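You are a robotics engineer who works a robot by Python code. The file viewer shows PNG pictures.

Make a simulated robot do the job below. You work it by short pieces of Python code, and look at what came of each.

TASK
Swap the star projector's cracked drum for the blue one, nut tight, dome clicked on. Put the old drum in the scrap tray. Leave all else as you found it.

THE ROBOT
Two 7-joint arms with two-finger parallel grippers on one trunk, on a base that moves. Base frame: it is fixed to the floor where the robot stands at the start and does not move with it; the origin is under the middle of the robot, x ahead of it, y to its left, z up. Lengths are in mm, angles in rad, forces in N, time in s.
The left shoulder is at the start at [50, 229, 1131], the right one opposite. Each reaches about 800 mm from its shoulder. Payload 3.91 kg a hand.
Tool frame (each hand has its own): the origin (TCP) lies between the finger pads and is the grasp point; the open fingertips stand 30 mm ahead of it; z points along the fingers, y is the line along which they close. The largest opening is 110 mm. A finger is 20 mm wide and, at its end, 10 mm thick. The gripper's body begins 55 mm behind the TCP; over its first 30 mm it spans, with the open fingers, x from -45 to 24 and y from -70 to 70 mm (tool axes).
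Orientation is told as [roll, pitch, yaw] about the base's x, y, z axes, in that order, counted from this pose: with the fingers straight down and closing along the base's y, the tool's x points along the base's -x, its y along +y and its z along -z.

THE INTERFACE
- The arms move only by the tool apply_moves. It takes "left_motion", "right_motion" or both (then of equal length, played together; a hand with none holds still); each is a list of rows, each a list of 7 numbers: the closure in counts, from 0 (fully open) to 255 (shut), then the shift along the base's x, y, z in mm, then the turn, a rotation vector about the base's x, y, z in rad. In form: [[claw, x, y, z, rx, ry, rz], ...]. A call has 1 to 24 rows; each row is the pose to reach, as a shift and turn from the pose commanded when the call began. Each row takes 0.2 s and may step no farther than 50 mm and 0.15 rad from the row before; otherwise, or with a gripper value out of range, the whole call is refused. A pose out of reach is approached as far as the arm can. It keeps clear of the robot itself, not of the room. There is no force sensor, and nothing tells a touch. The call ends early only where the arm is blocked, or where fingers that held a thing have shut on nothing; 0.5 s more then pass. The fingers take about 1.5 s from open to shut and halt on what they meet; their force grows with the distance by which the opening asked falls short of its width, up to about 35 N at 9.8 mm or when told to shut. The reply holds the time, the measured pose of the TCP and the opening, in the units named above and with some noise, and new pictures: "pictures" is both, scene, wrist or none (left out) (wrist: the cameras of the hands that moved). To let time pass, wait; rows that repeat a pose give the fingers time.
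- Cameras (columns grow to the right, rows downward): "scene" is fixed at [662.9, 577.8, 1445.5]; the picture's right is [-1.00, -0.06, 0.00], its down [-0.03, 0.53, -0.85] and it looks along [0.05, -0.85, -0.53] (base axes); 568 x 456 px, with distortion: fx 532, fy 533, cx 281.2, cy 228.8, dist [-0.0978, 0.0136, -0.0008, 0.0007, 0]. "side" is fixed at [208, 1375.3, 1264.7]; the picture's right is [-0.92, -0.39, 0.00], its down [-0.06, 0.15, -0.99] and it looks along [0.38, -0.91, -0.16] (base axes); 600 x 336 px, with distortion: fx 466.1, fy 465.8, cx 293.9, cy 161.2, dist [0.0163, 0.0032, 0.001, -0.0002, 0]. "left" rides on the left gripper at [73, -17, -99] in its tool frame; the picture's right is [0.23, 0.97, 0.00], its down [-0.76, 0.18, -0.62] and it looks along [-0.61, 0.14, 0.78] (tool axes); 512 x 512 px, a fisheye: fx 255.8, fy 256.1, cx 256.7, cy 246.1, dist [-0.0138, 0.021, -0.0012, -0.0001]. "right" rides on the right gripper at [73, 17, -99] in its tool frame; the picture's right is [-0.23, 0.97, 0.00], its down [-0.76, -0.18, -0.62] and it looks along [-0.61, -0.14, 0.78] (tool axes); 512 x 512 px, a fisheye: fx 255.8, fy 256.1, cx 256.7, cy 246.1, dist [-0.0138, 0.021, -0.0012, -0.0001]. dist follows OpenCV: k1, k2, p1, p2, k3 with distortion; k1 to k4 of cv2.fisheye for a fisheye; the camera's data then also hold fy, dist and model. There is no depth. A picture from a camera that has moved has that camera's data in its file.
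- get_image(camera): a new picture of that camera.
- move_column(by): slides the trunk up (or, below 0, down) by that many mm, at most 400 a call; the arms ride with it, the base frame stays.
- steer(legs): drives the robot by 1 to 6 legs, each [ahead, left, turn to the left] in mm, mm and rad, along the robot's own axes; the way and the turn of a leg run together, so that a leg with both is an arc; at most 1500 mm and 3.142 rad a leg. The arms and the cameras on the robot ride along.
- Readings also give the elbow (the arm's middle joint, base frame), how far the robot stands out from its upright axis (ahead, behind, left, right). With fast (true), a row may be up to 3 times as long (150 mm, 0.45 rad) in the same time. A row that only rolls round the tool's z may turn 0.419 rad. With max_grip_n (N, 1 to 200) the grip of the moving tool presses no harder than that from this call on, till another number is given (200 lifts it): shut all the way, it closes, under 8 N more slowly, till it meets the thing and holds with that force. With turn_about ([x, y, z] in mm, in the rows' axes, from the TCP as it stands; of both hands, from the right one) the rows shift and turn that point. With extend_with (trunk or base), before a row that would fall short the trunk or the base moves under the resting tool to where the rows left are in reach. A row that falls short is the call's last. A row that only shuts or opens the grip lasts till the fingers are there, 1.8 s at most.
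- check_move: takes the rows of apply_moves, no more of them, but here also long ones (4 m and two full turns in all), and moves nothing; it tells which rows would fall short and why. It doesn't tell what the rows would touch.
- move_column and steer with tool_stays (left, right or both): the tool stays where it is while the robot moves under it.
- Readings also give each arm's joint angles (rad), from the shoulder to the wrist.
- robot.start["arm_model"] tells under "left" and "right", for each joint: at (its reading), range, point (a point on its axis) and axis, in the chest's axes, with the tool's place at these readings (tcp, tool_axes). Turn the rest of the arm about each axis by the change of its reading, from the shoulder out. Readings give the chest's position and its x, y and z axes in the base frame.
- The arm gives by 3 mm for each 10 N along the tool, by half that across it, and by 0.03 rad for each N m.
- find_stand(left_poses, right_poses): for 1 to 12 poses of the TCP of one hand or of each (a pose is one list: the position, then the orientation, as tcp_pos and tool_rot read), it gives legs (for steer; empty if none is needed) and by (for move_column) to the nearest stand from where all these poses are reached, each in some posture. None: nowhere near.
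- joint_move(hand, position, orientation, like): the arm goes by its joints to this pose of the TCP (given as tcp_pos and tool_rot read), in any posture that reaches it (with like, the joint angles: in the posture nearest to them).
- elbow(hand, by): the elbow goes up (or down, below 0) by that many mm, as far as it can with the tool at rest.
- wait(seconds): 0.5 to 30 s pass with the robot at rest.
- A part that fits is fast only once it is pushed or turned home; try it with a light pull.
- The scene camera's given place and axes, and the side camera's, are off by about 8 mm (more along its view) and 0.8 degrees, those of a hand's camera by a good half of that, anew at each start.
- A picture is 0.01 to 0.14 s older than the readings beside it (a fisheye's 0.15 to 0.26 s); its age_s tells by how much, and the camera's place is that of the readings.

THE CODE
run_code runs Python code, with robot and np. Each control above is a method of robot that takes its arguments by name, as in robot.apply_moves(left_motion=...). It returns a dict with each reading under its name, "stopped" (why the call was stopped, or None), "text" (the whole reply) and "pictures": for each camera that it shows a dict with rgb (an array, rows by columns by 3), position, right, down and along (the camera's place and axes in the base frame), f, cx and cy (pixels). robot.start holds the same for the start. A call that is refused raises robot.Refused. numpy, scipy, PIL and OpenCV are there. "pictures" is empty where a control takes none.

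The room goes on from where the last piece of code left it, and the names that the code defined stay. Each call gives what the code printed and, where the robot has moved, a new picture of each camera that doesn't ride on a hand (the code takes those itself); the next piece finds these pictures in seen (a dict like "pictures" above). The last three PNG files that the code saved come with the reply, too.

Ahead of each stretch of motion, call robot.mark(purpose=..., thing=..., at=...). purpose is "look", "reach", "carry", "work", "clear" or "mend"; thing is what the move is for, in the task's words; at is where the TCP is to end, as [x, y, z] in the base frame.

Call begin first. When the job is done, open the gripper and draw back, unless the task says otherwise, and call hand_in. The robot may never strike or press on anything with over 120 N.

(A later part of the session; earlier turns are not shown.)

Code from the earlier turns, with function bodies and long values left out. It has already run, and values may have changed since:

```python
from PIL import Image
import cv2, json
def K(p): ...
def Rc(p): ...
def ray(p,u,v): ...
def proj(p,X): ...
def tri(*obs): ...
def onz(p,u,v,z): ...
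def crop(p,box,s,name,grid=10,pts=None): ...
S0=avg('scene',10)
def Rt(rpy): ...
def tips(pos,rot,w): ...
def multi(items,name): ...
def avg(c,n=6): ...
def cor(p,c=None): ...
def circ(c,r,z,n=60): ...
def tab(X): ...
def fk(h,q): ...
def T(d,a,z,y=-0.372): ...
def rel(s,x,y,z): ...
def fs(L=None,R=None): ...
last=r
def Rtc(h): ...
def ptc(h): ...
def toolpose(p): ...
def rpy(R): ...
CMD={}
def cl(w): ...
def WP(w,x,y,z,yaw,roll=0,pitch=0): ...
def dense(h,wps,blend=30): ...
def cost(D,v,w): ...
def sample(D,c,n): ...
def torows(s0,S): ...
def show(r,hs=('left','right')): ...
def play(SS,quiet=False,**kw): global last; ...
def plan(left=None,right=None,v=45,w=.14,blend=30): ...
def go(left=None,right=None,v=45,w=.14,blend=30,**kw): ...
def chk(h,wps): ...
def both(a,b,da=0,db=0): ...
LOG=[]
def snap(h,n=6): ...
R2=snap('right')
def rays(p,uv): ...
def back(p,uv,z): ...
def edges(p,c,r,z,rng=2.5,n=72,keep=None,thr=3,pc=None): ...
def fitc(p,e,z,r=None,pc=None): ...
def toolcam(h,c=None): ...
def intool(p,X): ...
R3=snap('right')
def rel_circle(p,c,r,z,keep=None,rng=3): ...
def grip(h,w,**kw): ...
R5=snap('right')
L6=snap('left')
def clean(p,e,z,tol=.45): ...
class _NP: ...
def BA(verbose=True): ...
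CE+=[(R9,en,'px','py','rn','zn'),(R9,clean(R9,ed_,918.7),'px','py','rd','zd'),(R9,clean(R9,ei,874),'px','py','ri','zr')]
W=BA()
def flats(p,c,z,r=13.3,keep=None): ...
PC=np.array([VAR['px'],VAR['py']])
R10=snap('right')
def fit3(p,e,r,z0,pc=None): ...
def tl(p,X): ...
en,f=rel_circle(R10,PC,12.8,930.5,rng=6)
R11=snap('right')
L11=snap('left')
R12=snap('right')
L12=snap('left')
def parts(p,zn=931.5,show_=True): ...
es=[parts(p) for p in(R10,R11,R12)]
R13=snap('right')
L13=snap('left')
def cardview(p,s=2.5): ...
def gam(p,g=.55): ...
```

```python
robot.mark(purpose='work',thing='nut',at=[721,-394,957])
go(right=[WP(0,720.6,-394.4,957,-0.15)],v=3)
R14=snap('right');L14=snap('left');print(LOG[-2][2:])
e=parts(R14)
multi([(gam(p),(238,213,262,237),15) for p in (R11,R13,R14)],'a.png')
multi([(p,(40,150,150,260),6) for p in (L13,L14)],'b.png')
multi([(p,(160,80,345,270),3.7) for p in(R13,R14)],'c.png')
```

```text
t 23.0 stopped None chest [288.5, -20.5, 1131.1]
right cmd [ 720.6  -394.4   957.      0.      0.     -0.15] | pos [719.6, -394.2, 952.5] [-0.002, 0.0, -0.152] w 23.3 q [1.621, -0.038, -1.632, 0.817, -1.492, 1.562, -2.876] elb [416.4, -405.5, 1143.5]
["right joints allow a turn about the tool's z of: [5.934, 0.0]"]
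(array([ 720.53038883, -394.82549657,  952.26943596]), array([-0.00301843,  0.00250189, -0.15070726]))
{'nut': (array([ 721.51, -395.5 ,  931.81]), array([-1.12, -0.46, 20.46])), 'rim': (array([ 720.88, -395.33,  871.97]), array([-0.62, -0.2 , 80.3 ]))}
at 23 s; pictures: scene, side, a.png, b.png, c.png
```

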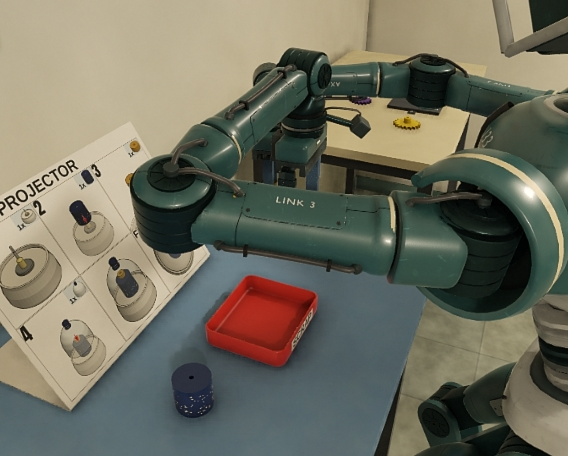

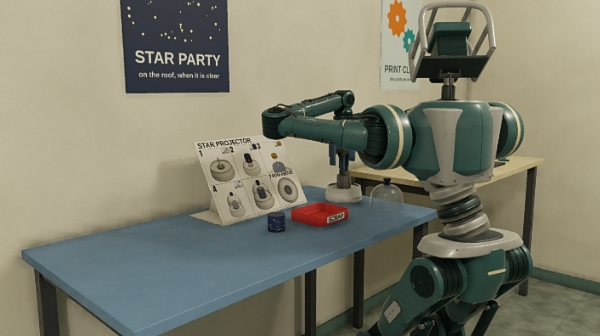

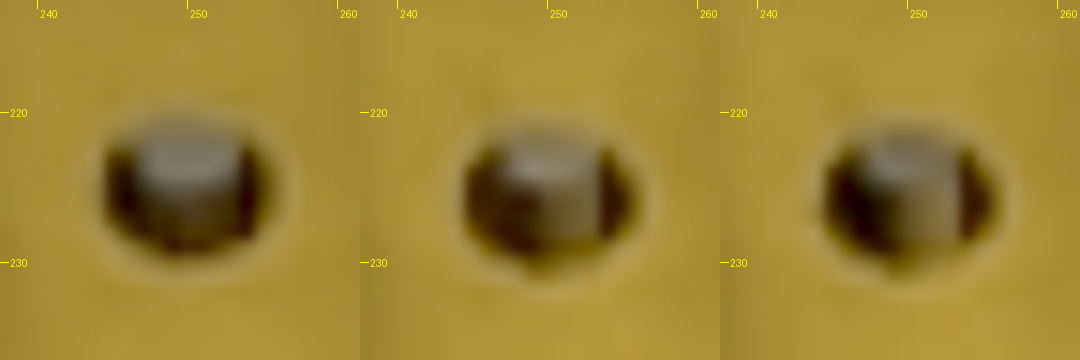

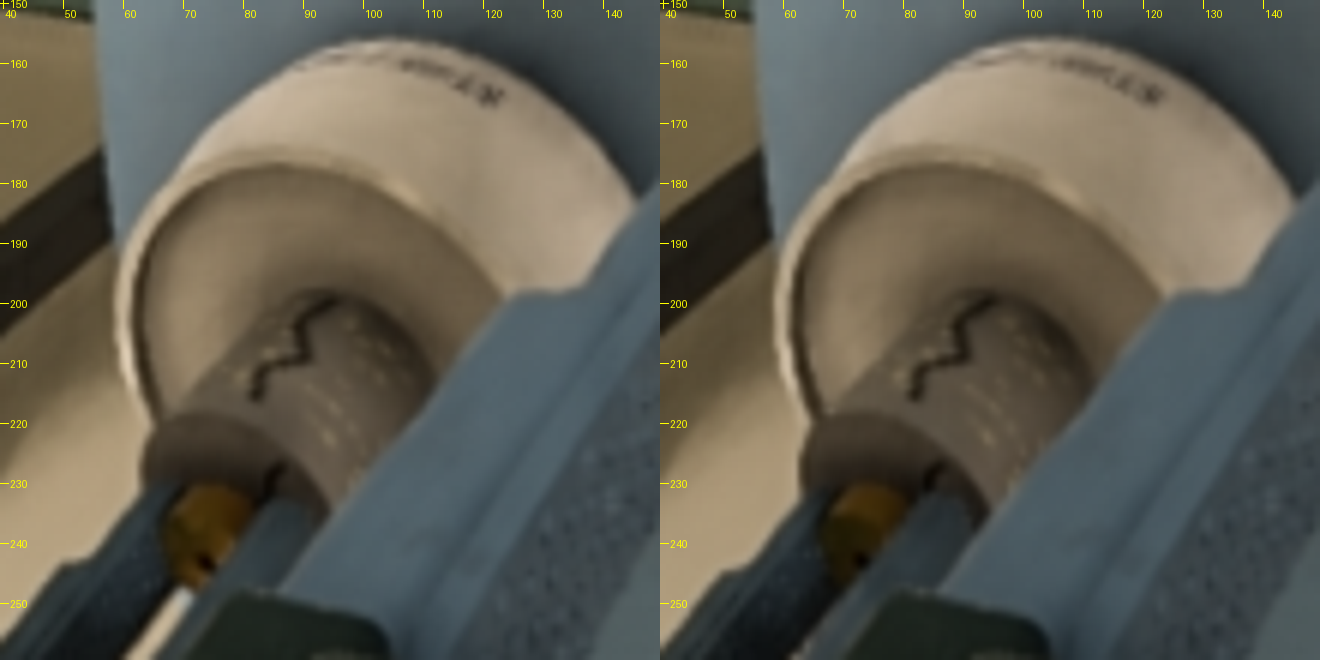

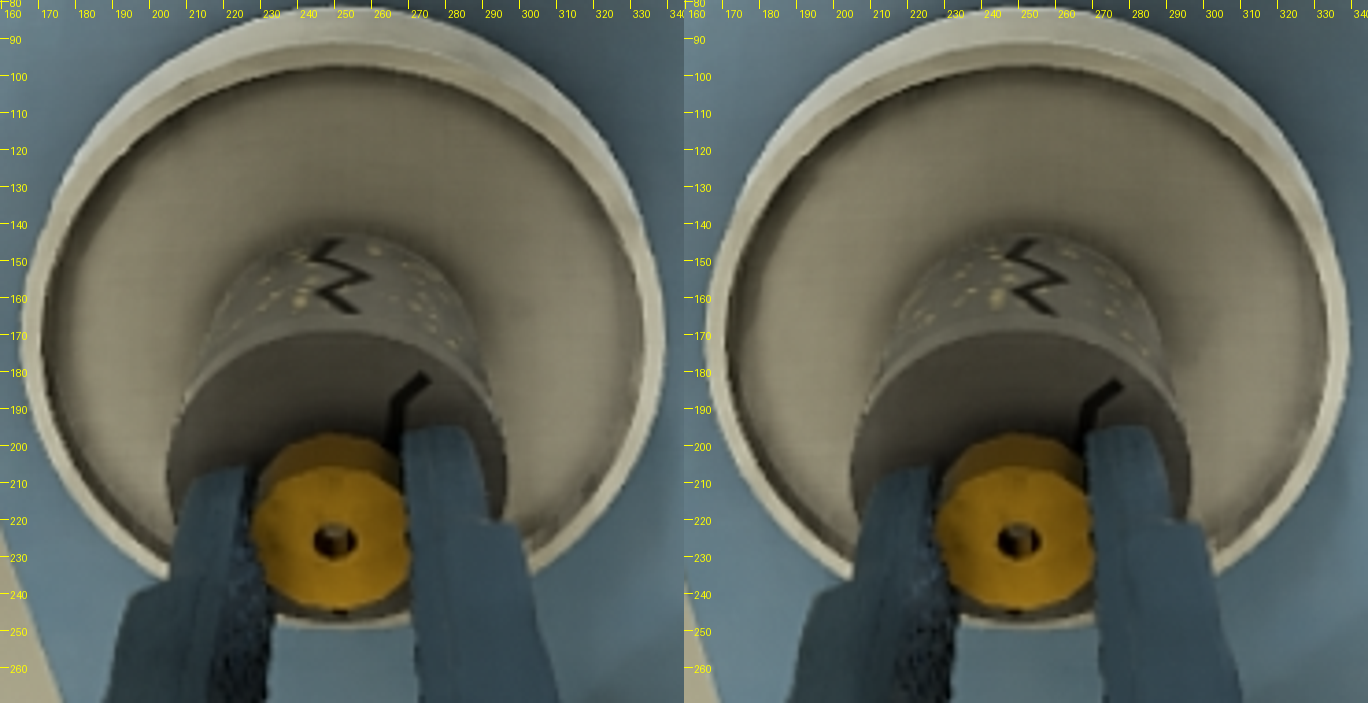

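```python
NX,NY=720.6,-394.4
def rewind(z,yaw):
    c=CMD['right'];n=int(np.ceil(abs(yaw-c[6])/.41))
    S=[WP(34,NX,NY,z,c[6])] if abs(z-c[3])<1e-6 else [WP(0,NX,NY,z,c[6]),WP(34,NX,NY,z,c[6])]
    S+=[WP(34,NX,NY,z,y) for y in np.linspace(c[6],yaw,n+1)[1:]]
    return play({'right':np.array(S)})
robot.mark(purpose='work',thing='nut',at=[721,-394,956])
rewind(954,-5.91)
R15=snap('right');L15=snap('left');e=parts(R15);flats(R15,R15['meas'][0][:2],932,12.85)
grip('right',0)
go(right=[WP(0,NX,NY,957.5,-0.15)],w=.39,fast=True)
R16=snap('right');L16=snap('left');print(LOG[-2][2:]);e=parts(R16)
multi([(gam(p),(238,213,262,237),15) for p in (R11,R14,R15,R16)],'a.png')
multi([(p,(40,150,150,260),4.3) for p in (L14,L15,L16)],'b.png')
multi([(p,(160,80,345,270),3.7) for p in(R15,R16)],'c.png')
```

```text
t 27.1 stopped None chest [288.2, -22.1, 1128.2]
right cmd [ 720.6  -394.4   954.      0.      0.     -5.91] | pos [722.3, -394.7, 955.0] [-0.004, 0.003, 0.372] w 34.1 q [1.7, -0.051, -1.806, 0.813, -1.314, 1.487, 2.869] elb [419.3, -404.3, 1165.4]
["right joints allow a turn about the tool's z of: [0.175, -5.76]"]
{'nut': (array([ 720.9 , -394.22,  933.51]), array([-0.54,  0.3 , 21.74])), 'rim': (array([ 720.72, -394.35,  872.89]), array([-0.51,  0.5 , 82.36]))}
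8 0.138 flat normal at 0.703 | 10 0.144 flat normal at 0.158 | 12 0.099 flat normal at 0.397 | 14 0.038 flat normal at 0.321 | 16 0.023 flat normal at 0.035 | 
t 27.6 stopped None chest [288.1, -22.0, 1128.2]
right cmd [ 720.6  -394.4   954.      0.      0.     -5.91] | pos [722.1, -394.2, 955.1] [-0.004, 0.003, 0.372] w 24.7 q [1.7, -0.051, -1.806, 0.815, -1.314, 1.487, 2.869] elb [419.3, -404.3, 1165.4]
["right joints allow a turn about the tool's z of: [0.175, -5.76]"]
t 31.2 stopped None chest [288.5, -22.5, 1128.2]
right cmd [ 720.6  -394.4   957.5     0.      0.     -0.15] | pos [721.5, -395.3, 955.3] [-0.004, -0.001, -0.15] w 24.6 q [1.623, -0.037, -1.62, 0.819, -1.501, 1.571, -2.875] elb [420.6, -408.5, 1144.9]
["right joints allow a turn about the tool's z of: [5.934, 0.0]"]
(array([ 721.48720959, -393.65250266,  954.98858421]), array([-0.00250516,  0.00211693, -0.15029639]))
{'nut': (array([ 722.83, -394.35,  932.74]), array([-1.48, -0.43, 22.24])), 'rim': (array([ 722.11, -394.06,  871.83]), array([-0.85, -0.1 , 83.16]))}
at 31 s; pictures: scene, side, a.png, b.png, c.png
```

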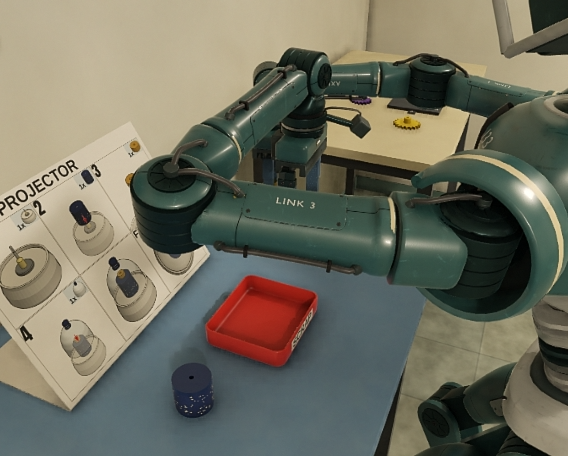

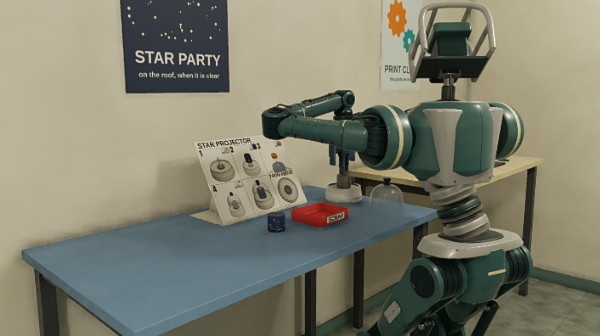

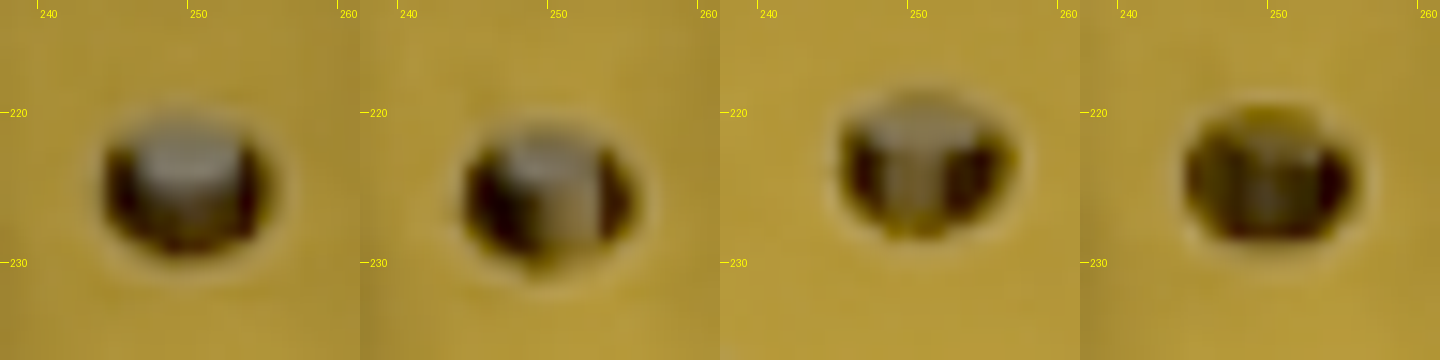

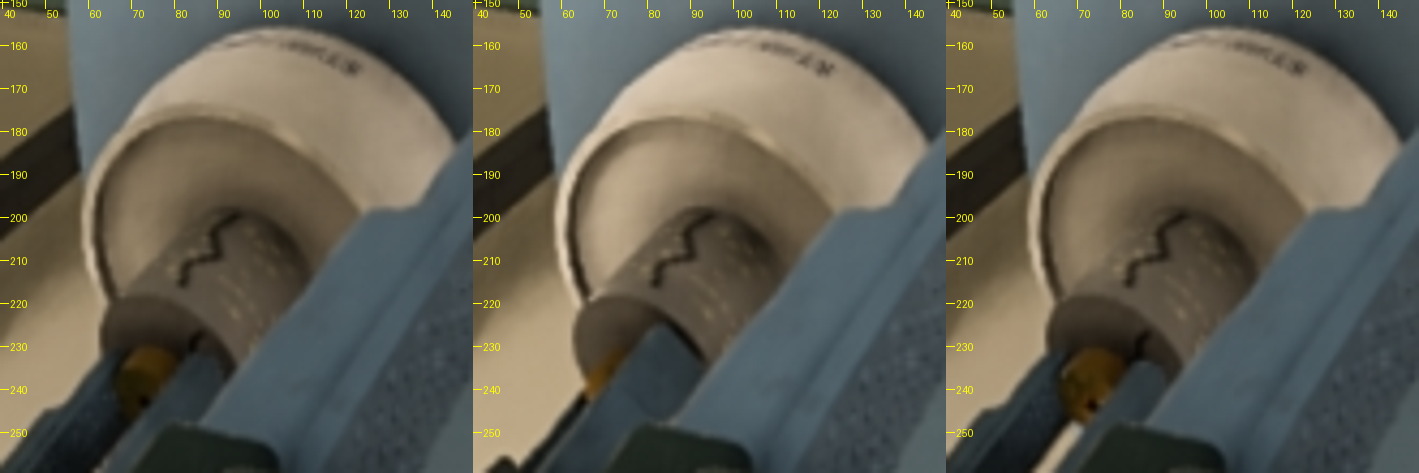

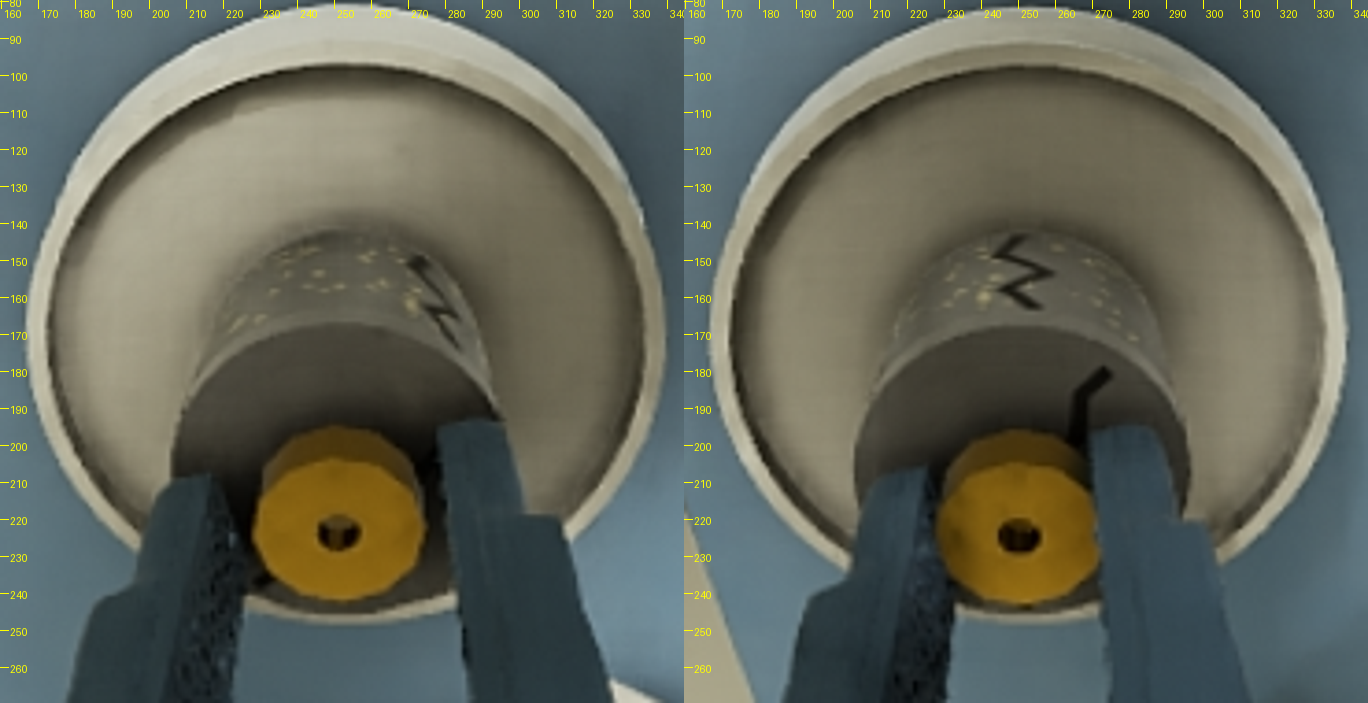

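```python
def meas(p):
    t,R=p['meas'];zn=t[2]-21
    kp=lambda u,v:not((u<233 and v>222) or u>266)
    en=edges(p,t[:2],12.85,zn,rng=5,keep=kp);X=fit3(p,en,12.85,zn);en=edges(p,X[:2],12.85,X[2],rng=2,keep=kp,n=120);N=fit3(p,en,12.85,zn)
    ei=edges(p,PC,63.1,872,rng=3,n=144,keep=lambda u,v:v<205);X=fit3(p,ei,63.1,872);ei=edges(p,X[:2],63.1,X[2],rng=1.5,n=200,keep=lambda u,v:v<205);Rm=fit3(p,ei,63.1,872)
    return tl(p,N),tl(p,Rm),Rm
HIST=[]
def unstroke(z0):
    c=CMD['right'];n=15
    S=[WP(0,NX,NY,z0+1,c[6]),WP(34,NX,NY,z0+1,c[6])]+[WP(34,NX,NY,z0+1-i/n,y) for i,y in enumerate(np.linspace(c[6],-5.91,n+1))][1:]+[WP(0,NX,NY,z0,-5.91)]
    play({'right':np.array(S)},quiet=True,fast=True);w0=last['right_width']
    a=snap('right');ma=meas(a)
    go(right=[WP(0,NX,NY,z0+4.5,-0.15)],w=.40,fast=True,quiet=True)
    b=snap('right');mb=meas(b);l=snap('left');HIST.append((a,b,l))
    print('z0',z0,'w',w0,last['right_width'],'nut',ma[0],mb[0],'rim',ma[1],mb[1],'rise',round(mb[1][2]-ma[1][2],2),'tcp',a['meas'][0].round(1),b['meas'][0].round(1),last['right_tcp_pos'],'base',mb[2].round(1))
    return mb[1][2]-ma[1][2]
for p in(R11,R13,R15,R16):print(meas(p))
robot.mark(purpose='work',thing='nut',at=[721,-394,959])
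for z0 in(954.5,955.3):
    if unstroke(z0)>1.7:break
multi([(gam(p),(238,211,262,235),15) for p in [R16]+[h[1] for h in HIST]],'a.png')
multi([(p,(40,150,150,260),4.3) for p in [L16]+[h[2] for h in HIST]],'b.png')
multi([(p,(160,80,345,270),3.7) for p in HIST[-1][:2]],'c.png')
```

```text
(array([-0.58, -0.51, 20.44]), array([-0.12, -0.33, 79.4 ]), array([ 722.05592254, -393.68983067,  871.60908368]))
(array([-0.75, -0.36, 19.91]), array([-0.6 , -0.22, 80.28]), array([ 720.92332725, -395.29335611,  871.88983247]))
(array([-0.71,  0.25, 21.97]), array([-0.52,  0.49, 82.28]), array([ 720.73197925, -394.34790523,  872.96302746]))
(array([ 4.57,  1.91, 10.93]), array([-0.87, -0.1 , 83.16]), array([ 722.12781026, -394.06203244,  871.8270515 ]))
z0 954.5 w 25.0 25.0 nut [ 4.08  1.35 11.7 ] [ 3.56  1.16 12.71] rim [-0.54 -0.29 82.55] [-0.66 -0.18 83.5 ] rise 0.95 tcp [ 720.3 -395.9  955.6] [ 721.5 -394.6  956.2] [720.4, -395.2, 956.4] base [ 721.9 -394.9  872.7]
z0 955.3 w 23.2 23.2 nut [ 3.28  1.28 12.9 ] [ 1.02  0.34 17.2 ] rim [-0.84 -0.08 83.43] [-1.26 -0.55 86.75] rise 3.32 tcp [ 720.3 -395.   955.1] [ 720.2 -395.   960.4] [720.4, -393.5, 958.9] base [ 721.4 -395.8  873.6]
at 47 s; pictures: scene, side, a.png, b.png, c.png
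```

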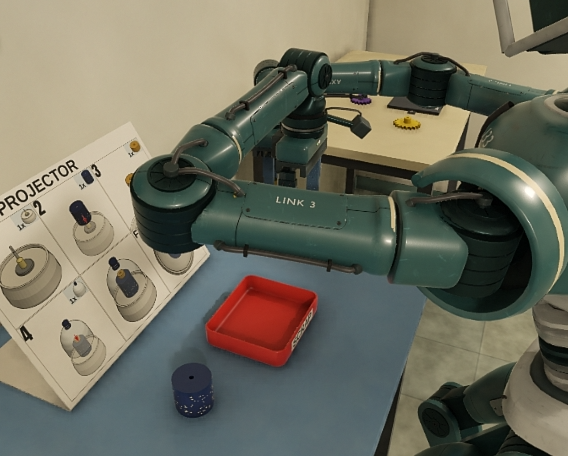

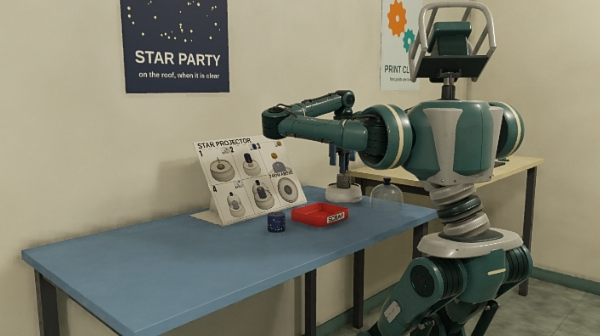

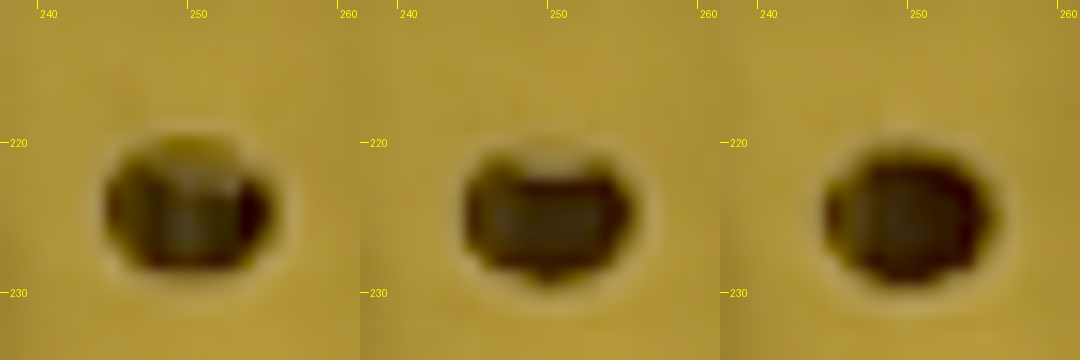

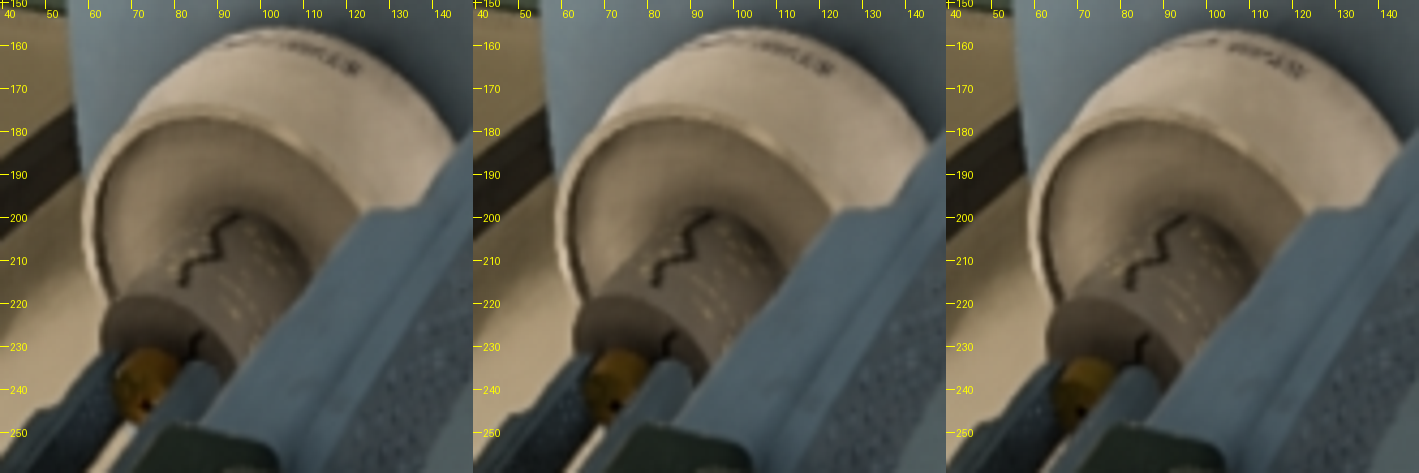

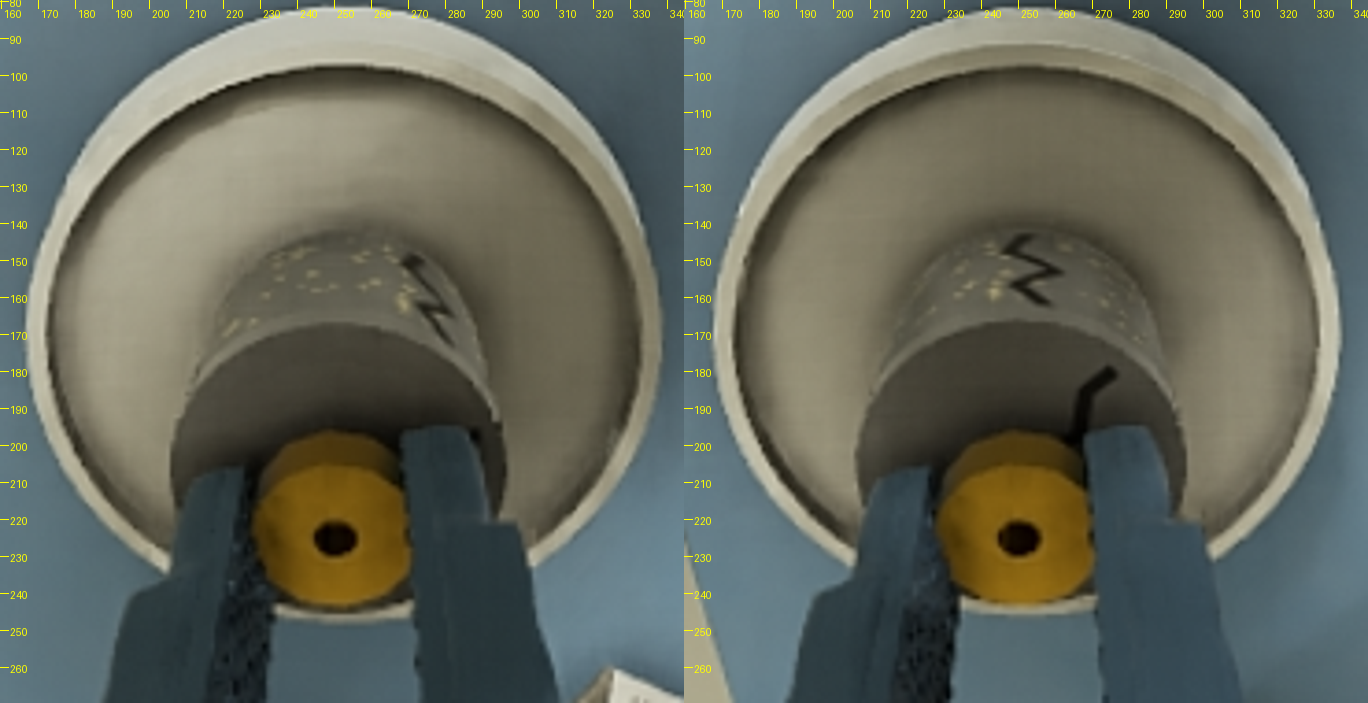

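```python
robot.mark(purpose='carry',thing='nut',at=[721,-394,974])
go(right=[WP(0,NX,NY,974,-0.15)],v=5)
R17=snap('right');L17=snap('left');print(LOG[-2][2:]);print(meas(R17))
multi([(p,(40,150,150,270),4.3) for p in [L6,HIST[-1][2],L17]],'b.png')
multi([(p,(160,80,345,270),3.7) for p in (HIST[-1][1],R17)],'c.png')
```

```text
t 47.7 stopped None chest [288.0, -20.4, 1131.4]
right cmd [ 720.6  -394.4   974.      0.      0.     -0.15] | pos [720.2, -394.8, 974.3] [0.002, -0.001, -0.149] w 23.2 q [1.649, -0.042, -1.607, 0.801, -1.487, 1.595, -2.887] elb [423.9, -406.6, 1153.7]
["right joints allow a turn about the tool's z of: [5.934, 0.0]"]
(array([ 720.827816  , -394.83745493,  973.56900322]), array([ 0.00113318,  0.00016161, -0.15046945]))
(array([-1.57, -0.49, 21.92]), array([-0.67, -0.32, 99.93]), array([ 721.4471939 , -395.14057873,  873.63744373]))
at 48 s; pictures: scene, side, b.png, c.png
```

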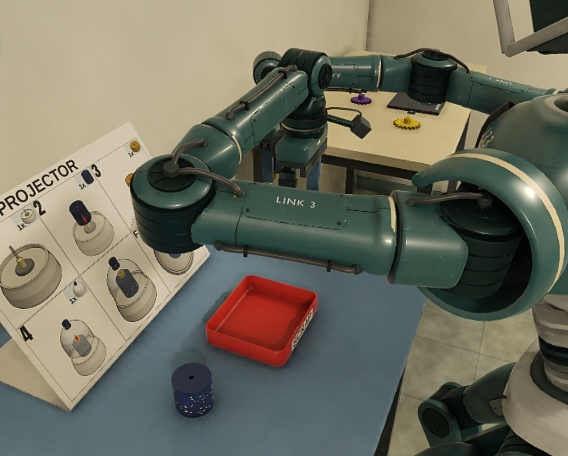

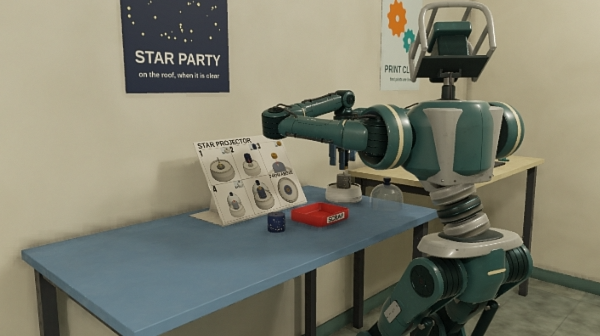

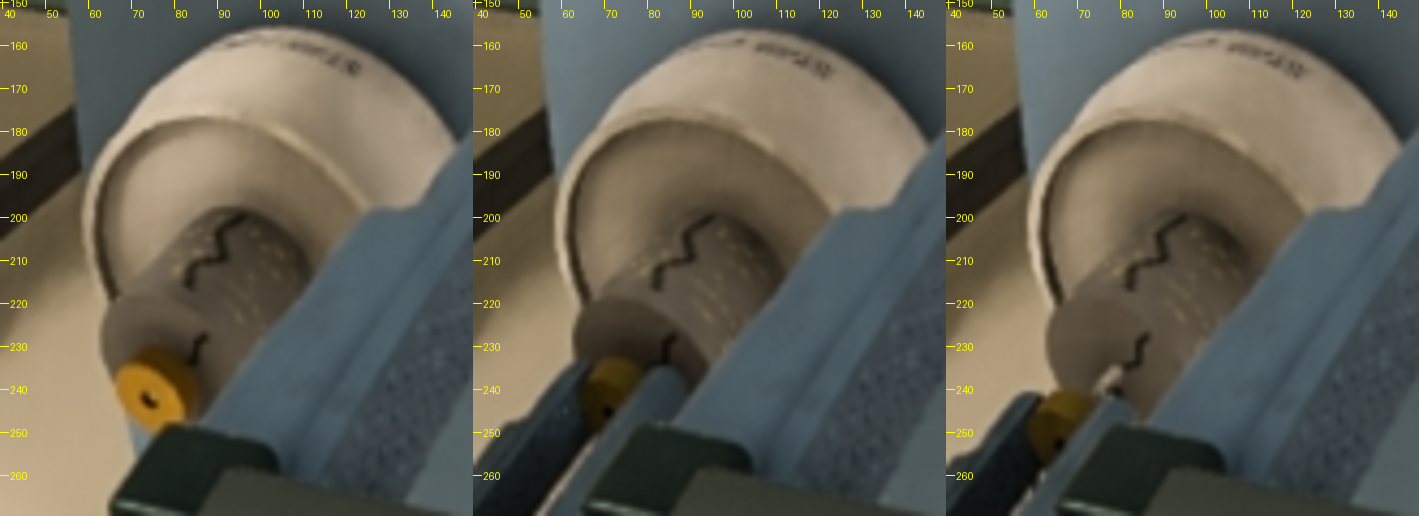

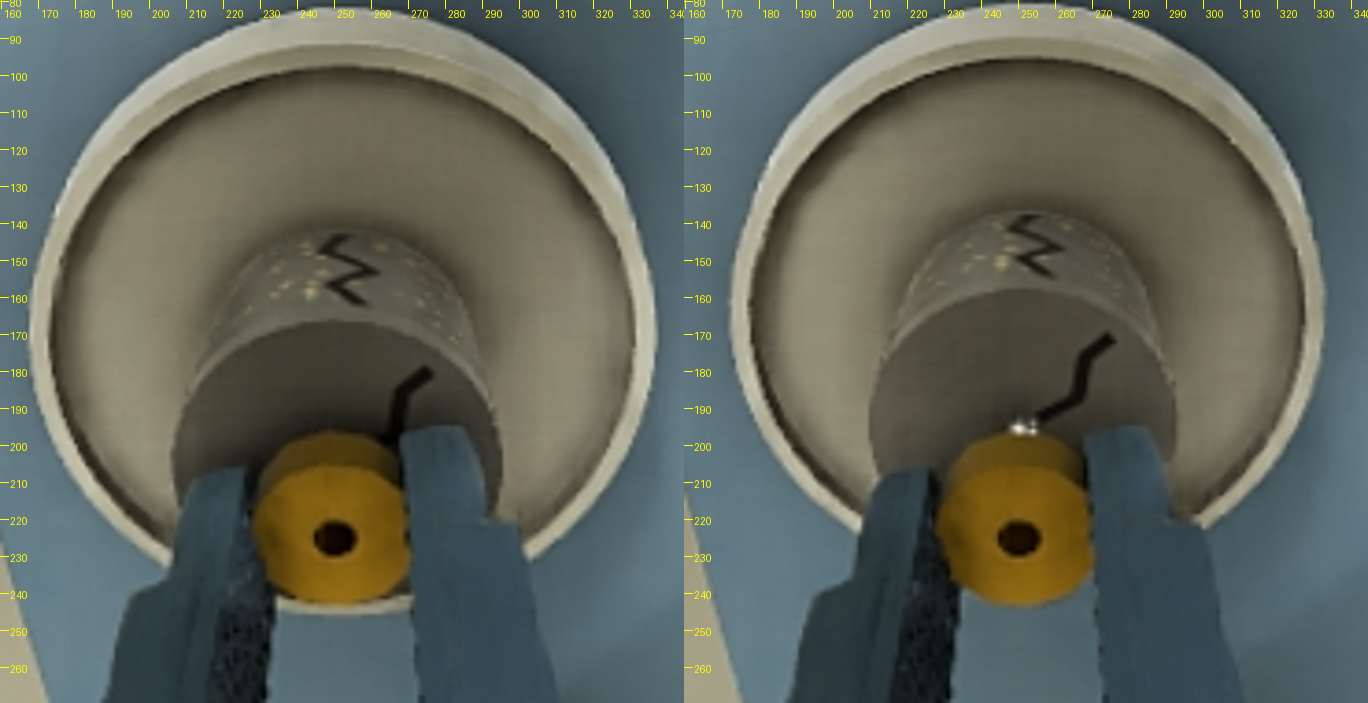

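```python
YL=-1.0
robot.mark(purpose='reach',thing='cracked drum',at=[721,-395,970])
play(both(plan(left=[WP(90,716,-380,1010,-.97),WP(80,721,-395,970,YL)],blend=40),plan(right=[WP(0,715,-395,1005,-.2),WP(0,505,-410,1005,-.8)],blend=20),da=2))
L18=snap('left');R18=snap('right');print(LOG[-2][2:])
crop(L18,(160,70,360,290),5,'a.png');crop(R18,(0,0,512,512),2,'b.png',grid=50)
```

```text
t 49.9 stopped None chest [288.0, -21.6, 1129.5]
left cmd [ 721. -395.  970.    0.    0.   -1.] | pos [722.0, -395.0, 967.1] [0.0, 0.002, -0.999] w 79.9 q [1.58, 0.056, -1.478, 0.908, 1.522, -1.653, 0.586] elb [707.7, -93.7, 1136.6]
right cmd [ 505.  -410.  1005.     0.     0.    -0.8] | pos [504.5, -410.6, 1004.4] [0.002, 0.001, -0.798] w 23.2 q [1.765, 0.7, -1.595, 1.894, -1.396, 1.618, -1.887] elb [227.1, -525.4, 1175.8]
["left joints allow a turn about the tool's z of: [3.491, -2.443]", "right joints allow a turn about the tool's z of: [4.887, -1.047]"]
(array([ 722.56752827, -394.36697504,  966.31214835]), array([ 0.0011046 ,  0.00283683, -1.00037889]))
at 50 s; pictures: scene, side, a.png, b.png
```

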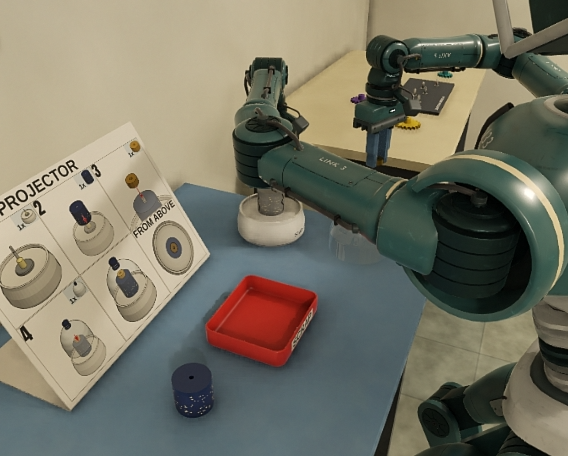

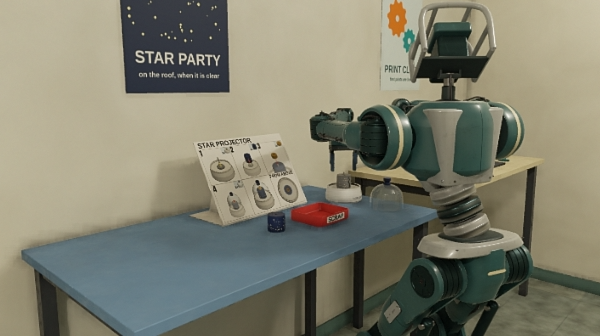

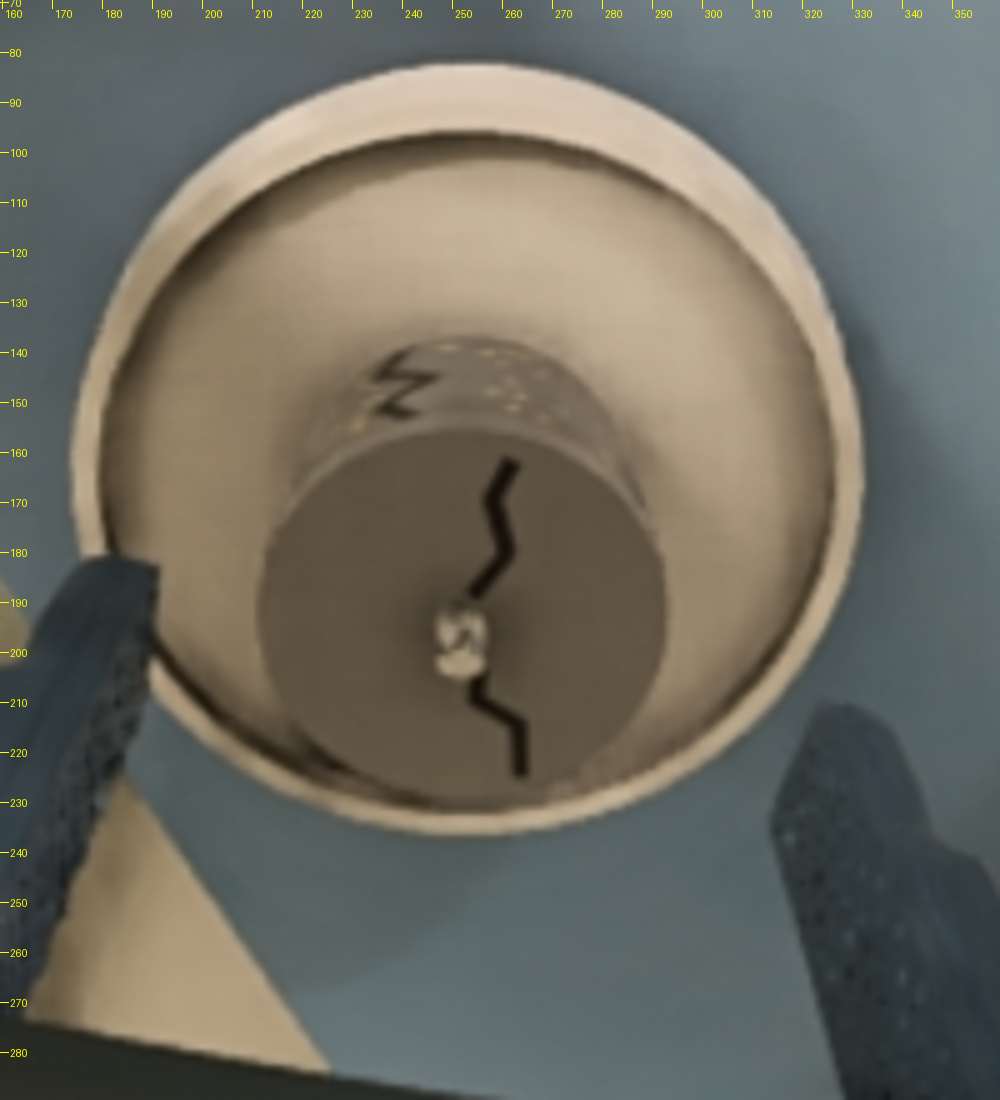

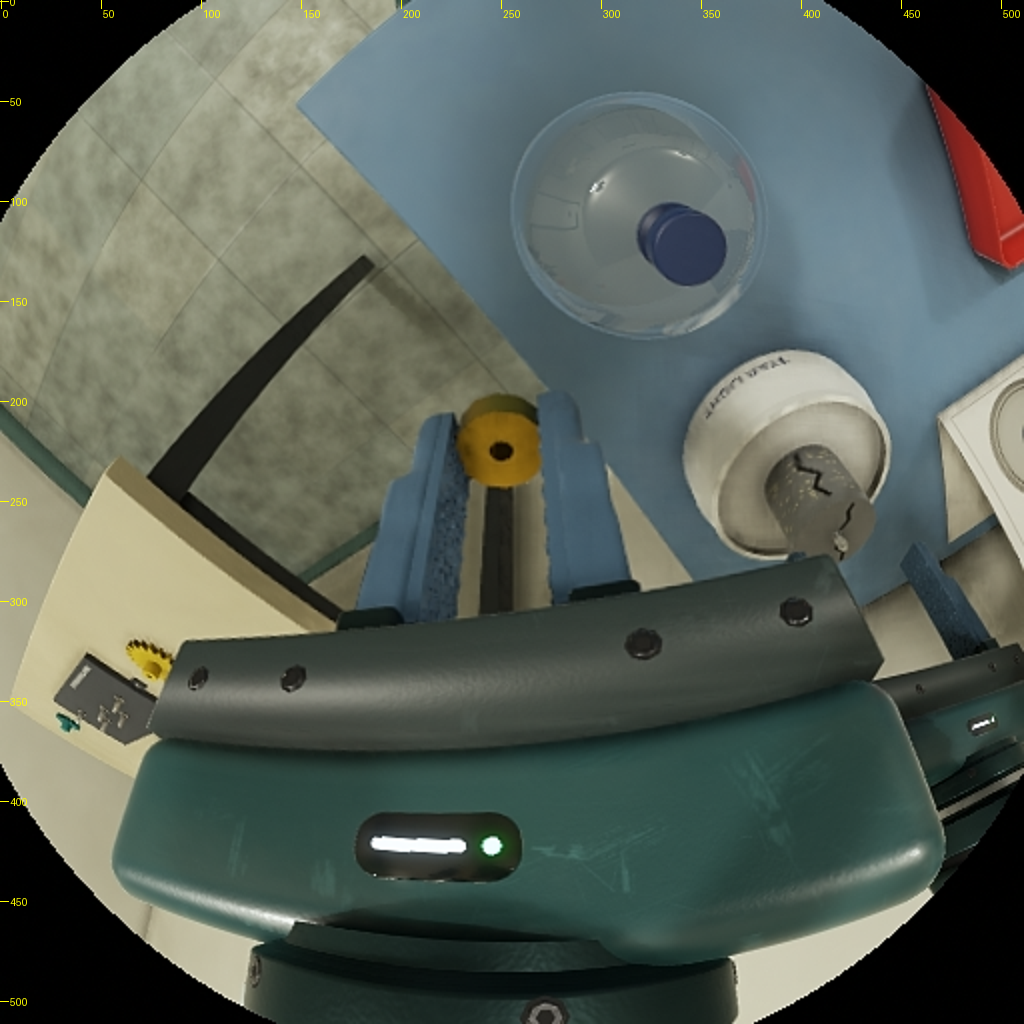

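```python
def cfit(p,c,r,z,keep=None,rng=4,n=144):
    e=edges(p,c,r,z,rng=rng,n=n,keep=keep);X=fit3(p,e,r,z);e=edges(p,X[:2],r,X[2],rng=1.6,n=n,keep=keep);X=fit3(p,e,r,X[2])
    d=np.linalg.norm(back(cor(p),e,X[2])[:,:2]-X[:2],axis=1)-r
    print('r',r,X.round(2),'tool',tl(p,X),'n',len(e),'res',np.median(abs(d)).round(2));return X,e[abs(d)<.6]
Xr,er=cfit(L18,PC,63.1,871,keep=lambda u,v:not(u<193 and 178<v<205),rng=3)
Xd,ed_=cfit(L18,Xr[:2],27.9,918,keep=lambda u,v:v<215,rng=3)
crop(L18,(160,70,360,290),5,'a.png',pts=np.r_[er,ed_])
crop(R18,(335,165,455,295),8,'b.png',pts=proj(cor(R18),np.r_[circ(PC,63.1,871),circ(PC,27.9,918),circ(PC,27.9,866)]))
```

```text
r 63.1 [ 722.66 -397.88  867.11] tool [-3.29 -1.92 99.19] n 133 res 0.11
r 27.9 [ 721.73 -397.19  914.46] tool [-2.07 -2.29 51.84] n 97 res 0.08
at 50 s; pictures: a.png, b.png
```

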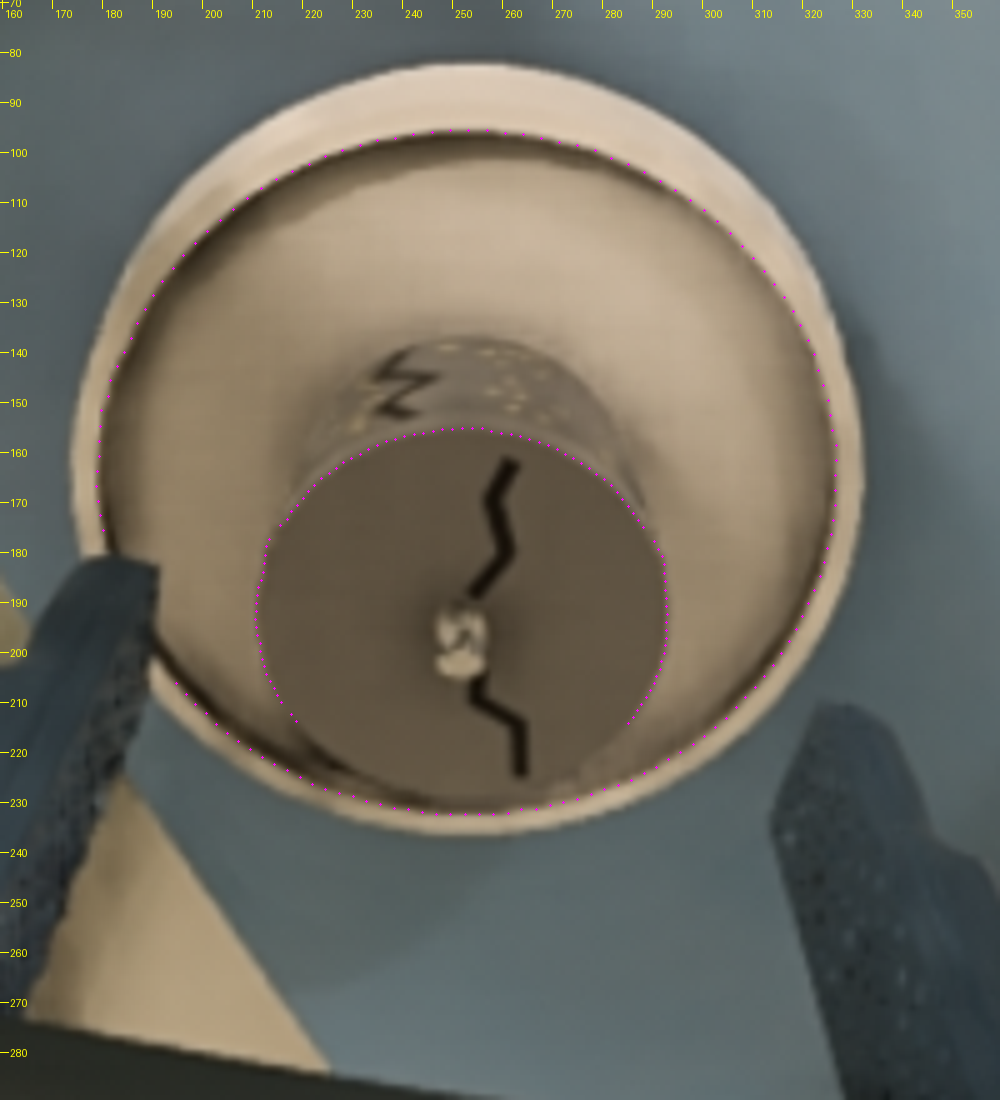

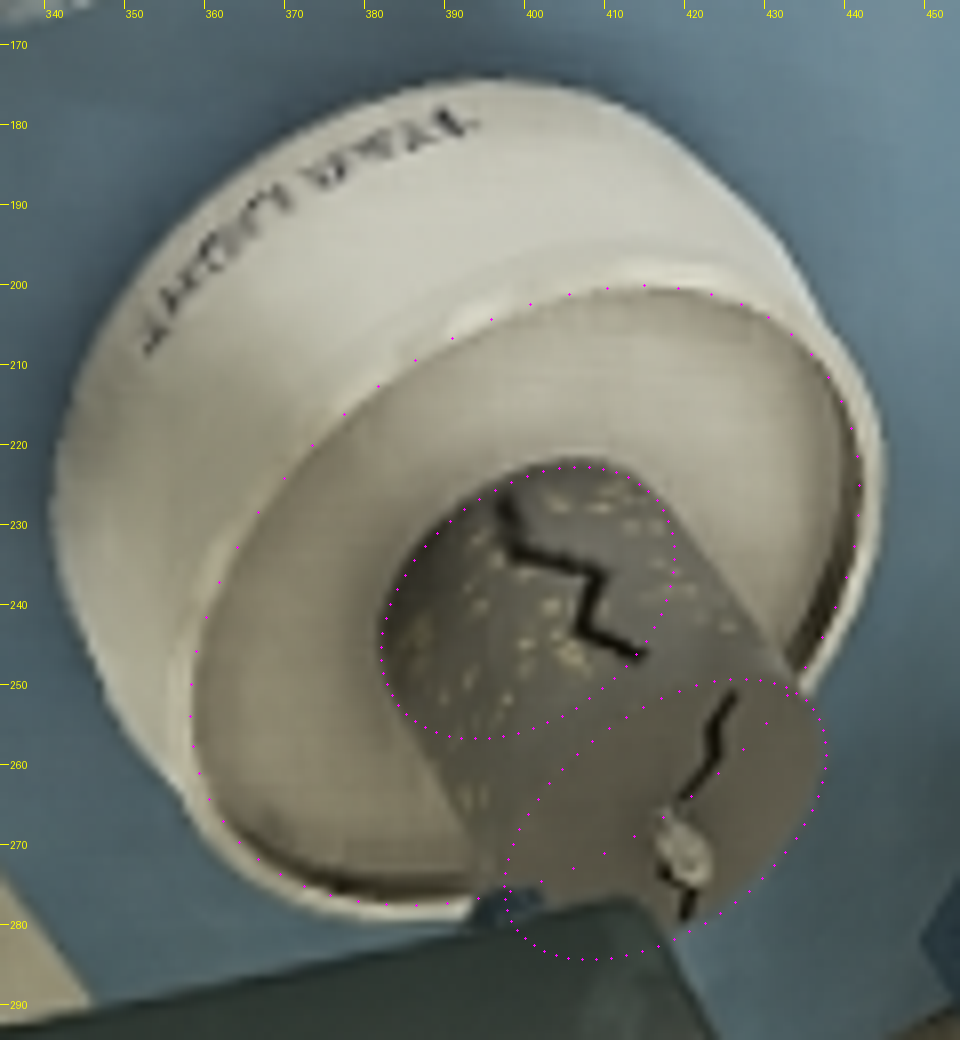

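```python
robot.mark(purpose='reach',thing='cracked drum',at=[721,-396,916])
go(left=[WP(68,719.9,-396.6,918,YL)],v=25)
L19=snap('left');print(LOG[-1][2:])
Xr,er=cfit(L19,PC+[1,-2],63.1,867.5,keep=lambda u,v:v<185 or (u>330 and v<215),rng=3)
Xd,ed_=cfit(L19,Xr[:2],27.9,915,keep=lambda u,v:v<235 or 235<u<285,rng=5)
crop(L19,(140,70,380,310),4,'a.png',pts=np.r_[er,ed_])
```

```text
t 51.3 stopped None chest [287.4, -20.2, 1131.0]
left cmd [ 719.9 -396.6  918.     0.     0.    -1. ] | pos [720.7, -396.5, 918.5] [0.0, 0.002, -0.997] w 67.1 q [1.513, 0.045, -1.539, 0.89, 1.506, -1.56, 0.585] elb [703.2, -99.3, 1111.4]
["left joints allow a turn about the tool's z of: [3.491, -2.443]"]
(array([ 719.822434  , -397.27411781,  917.39810124]), array([ 0.00067356,  0.00155468, -0.99995299]))
r 63.1 [ 720.26 -395.18  872.35] tool [ 1.46  1.46 45.05] n 73 res 0.06
r 27.9 [ 719.8  -394.84  918.74] tool [ 2.06  1.3  -1.34] n 90 res 0.11
at 51 s; pictures: scene, side, a.png
```

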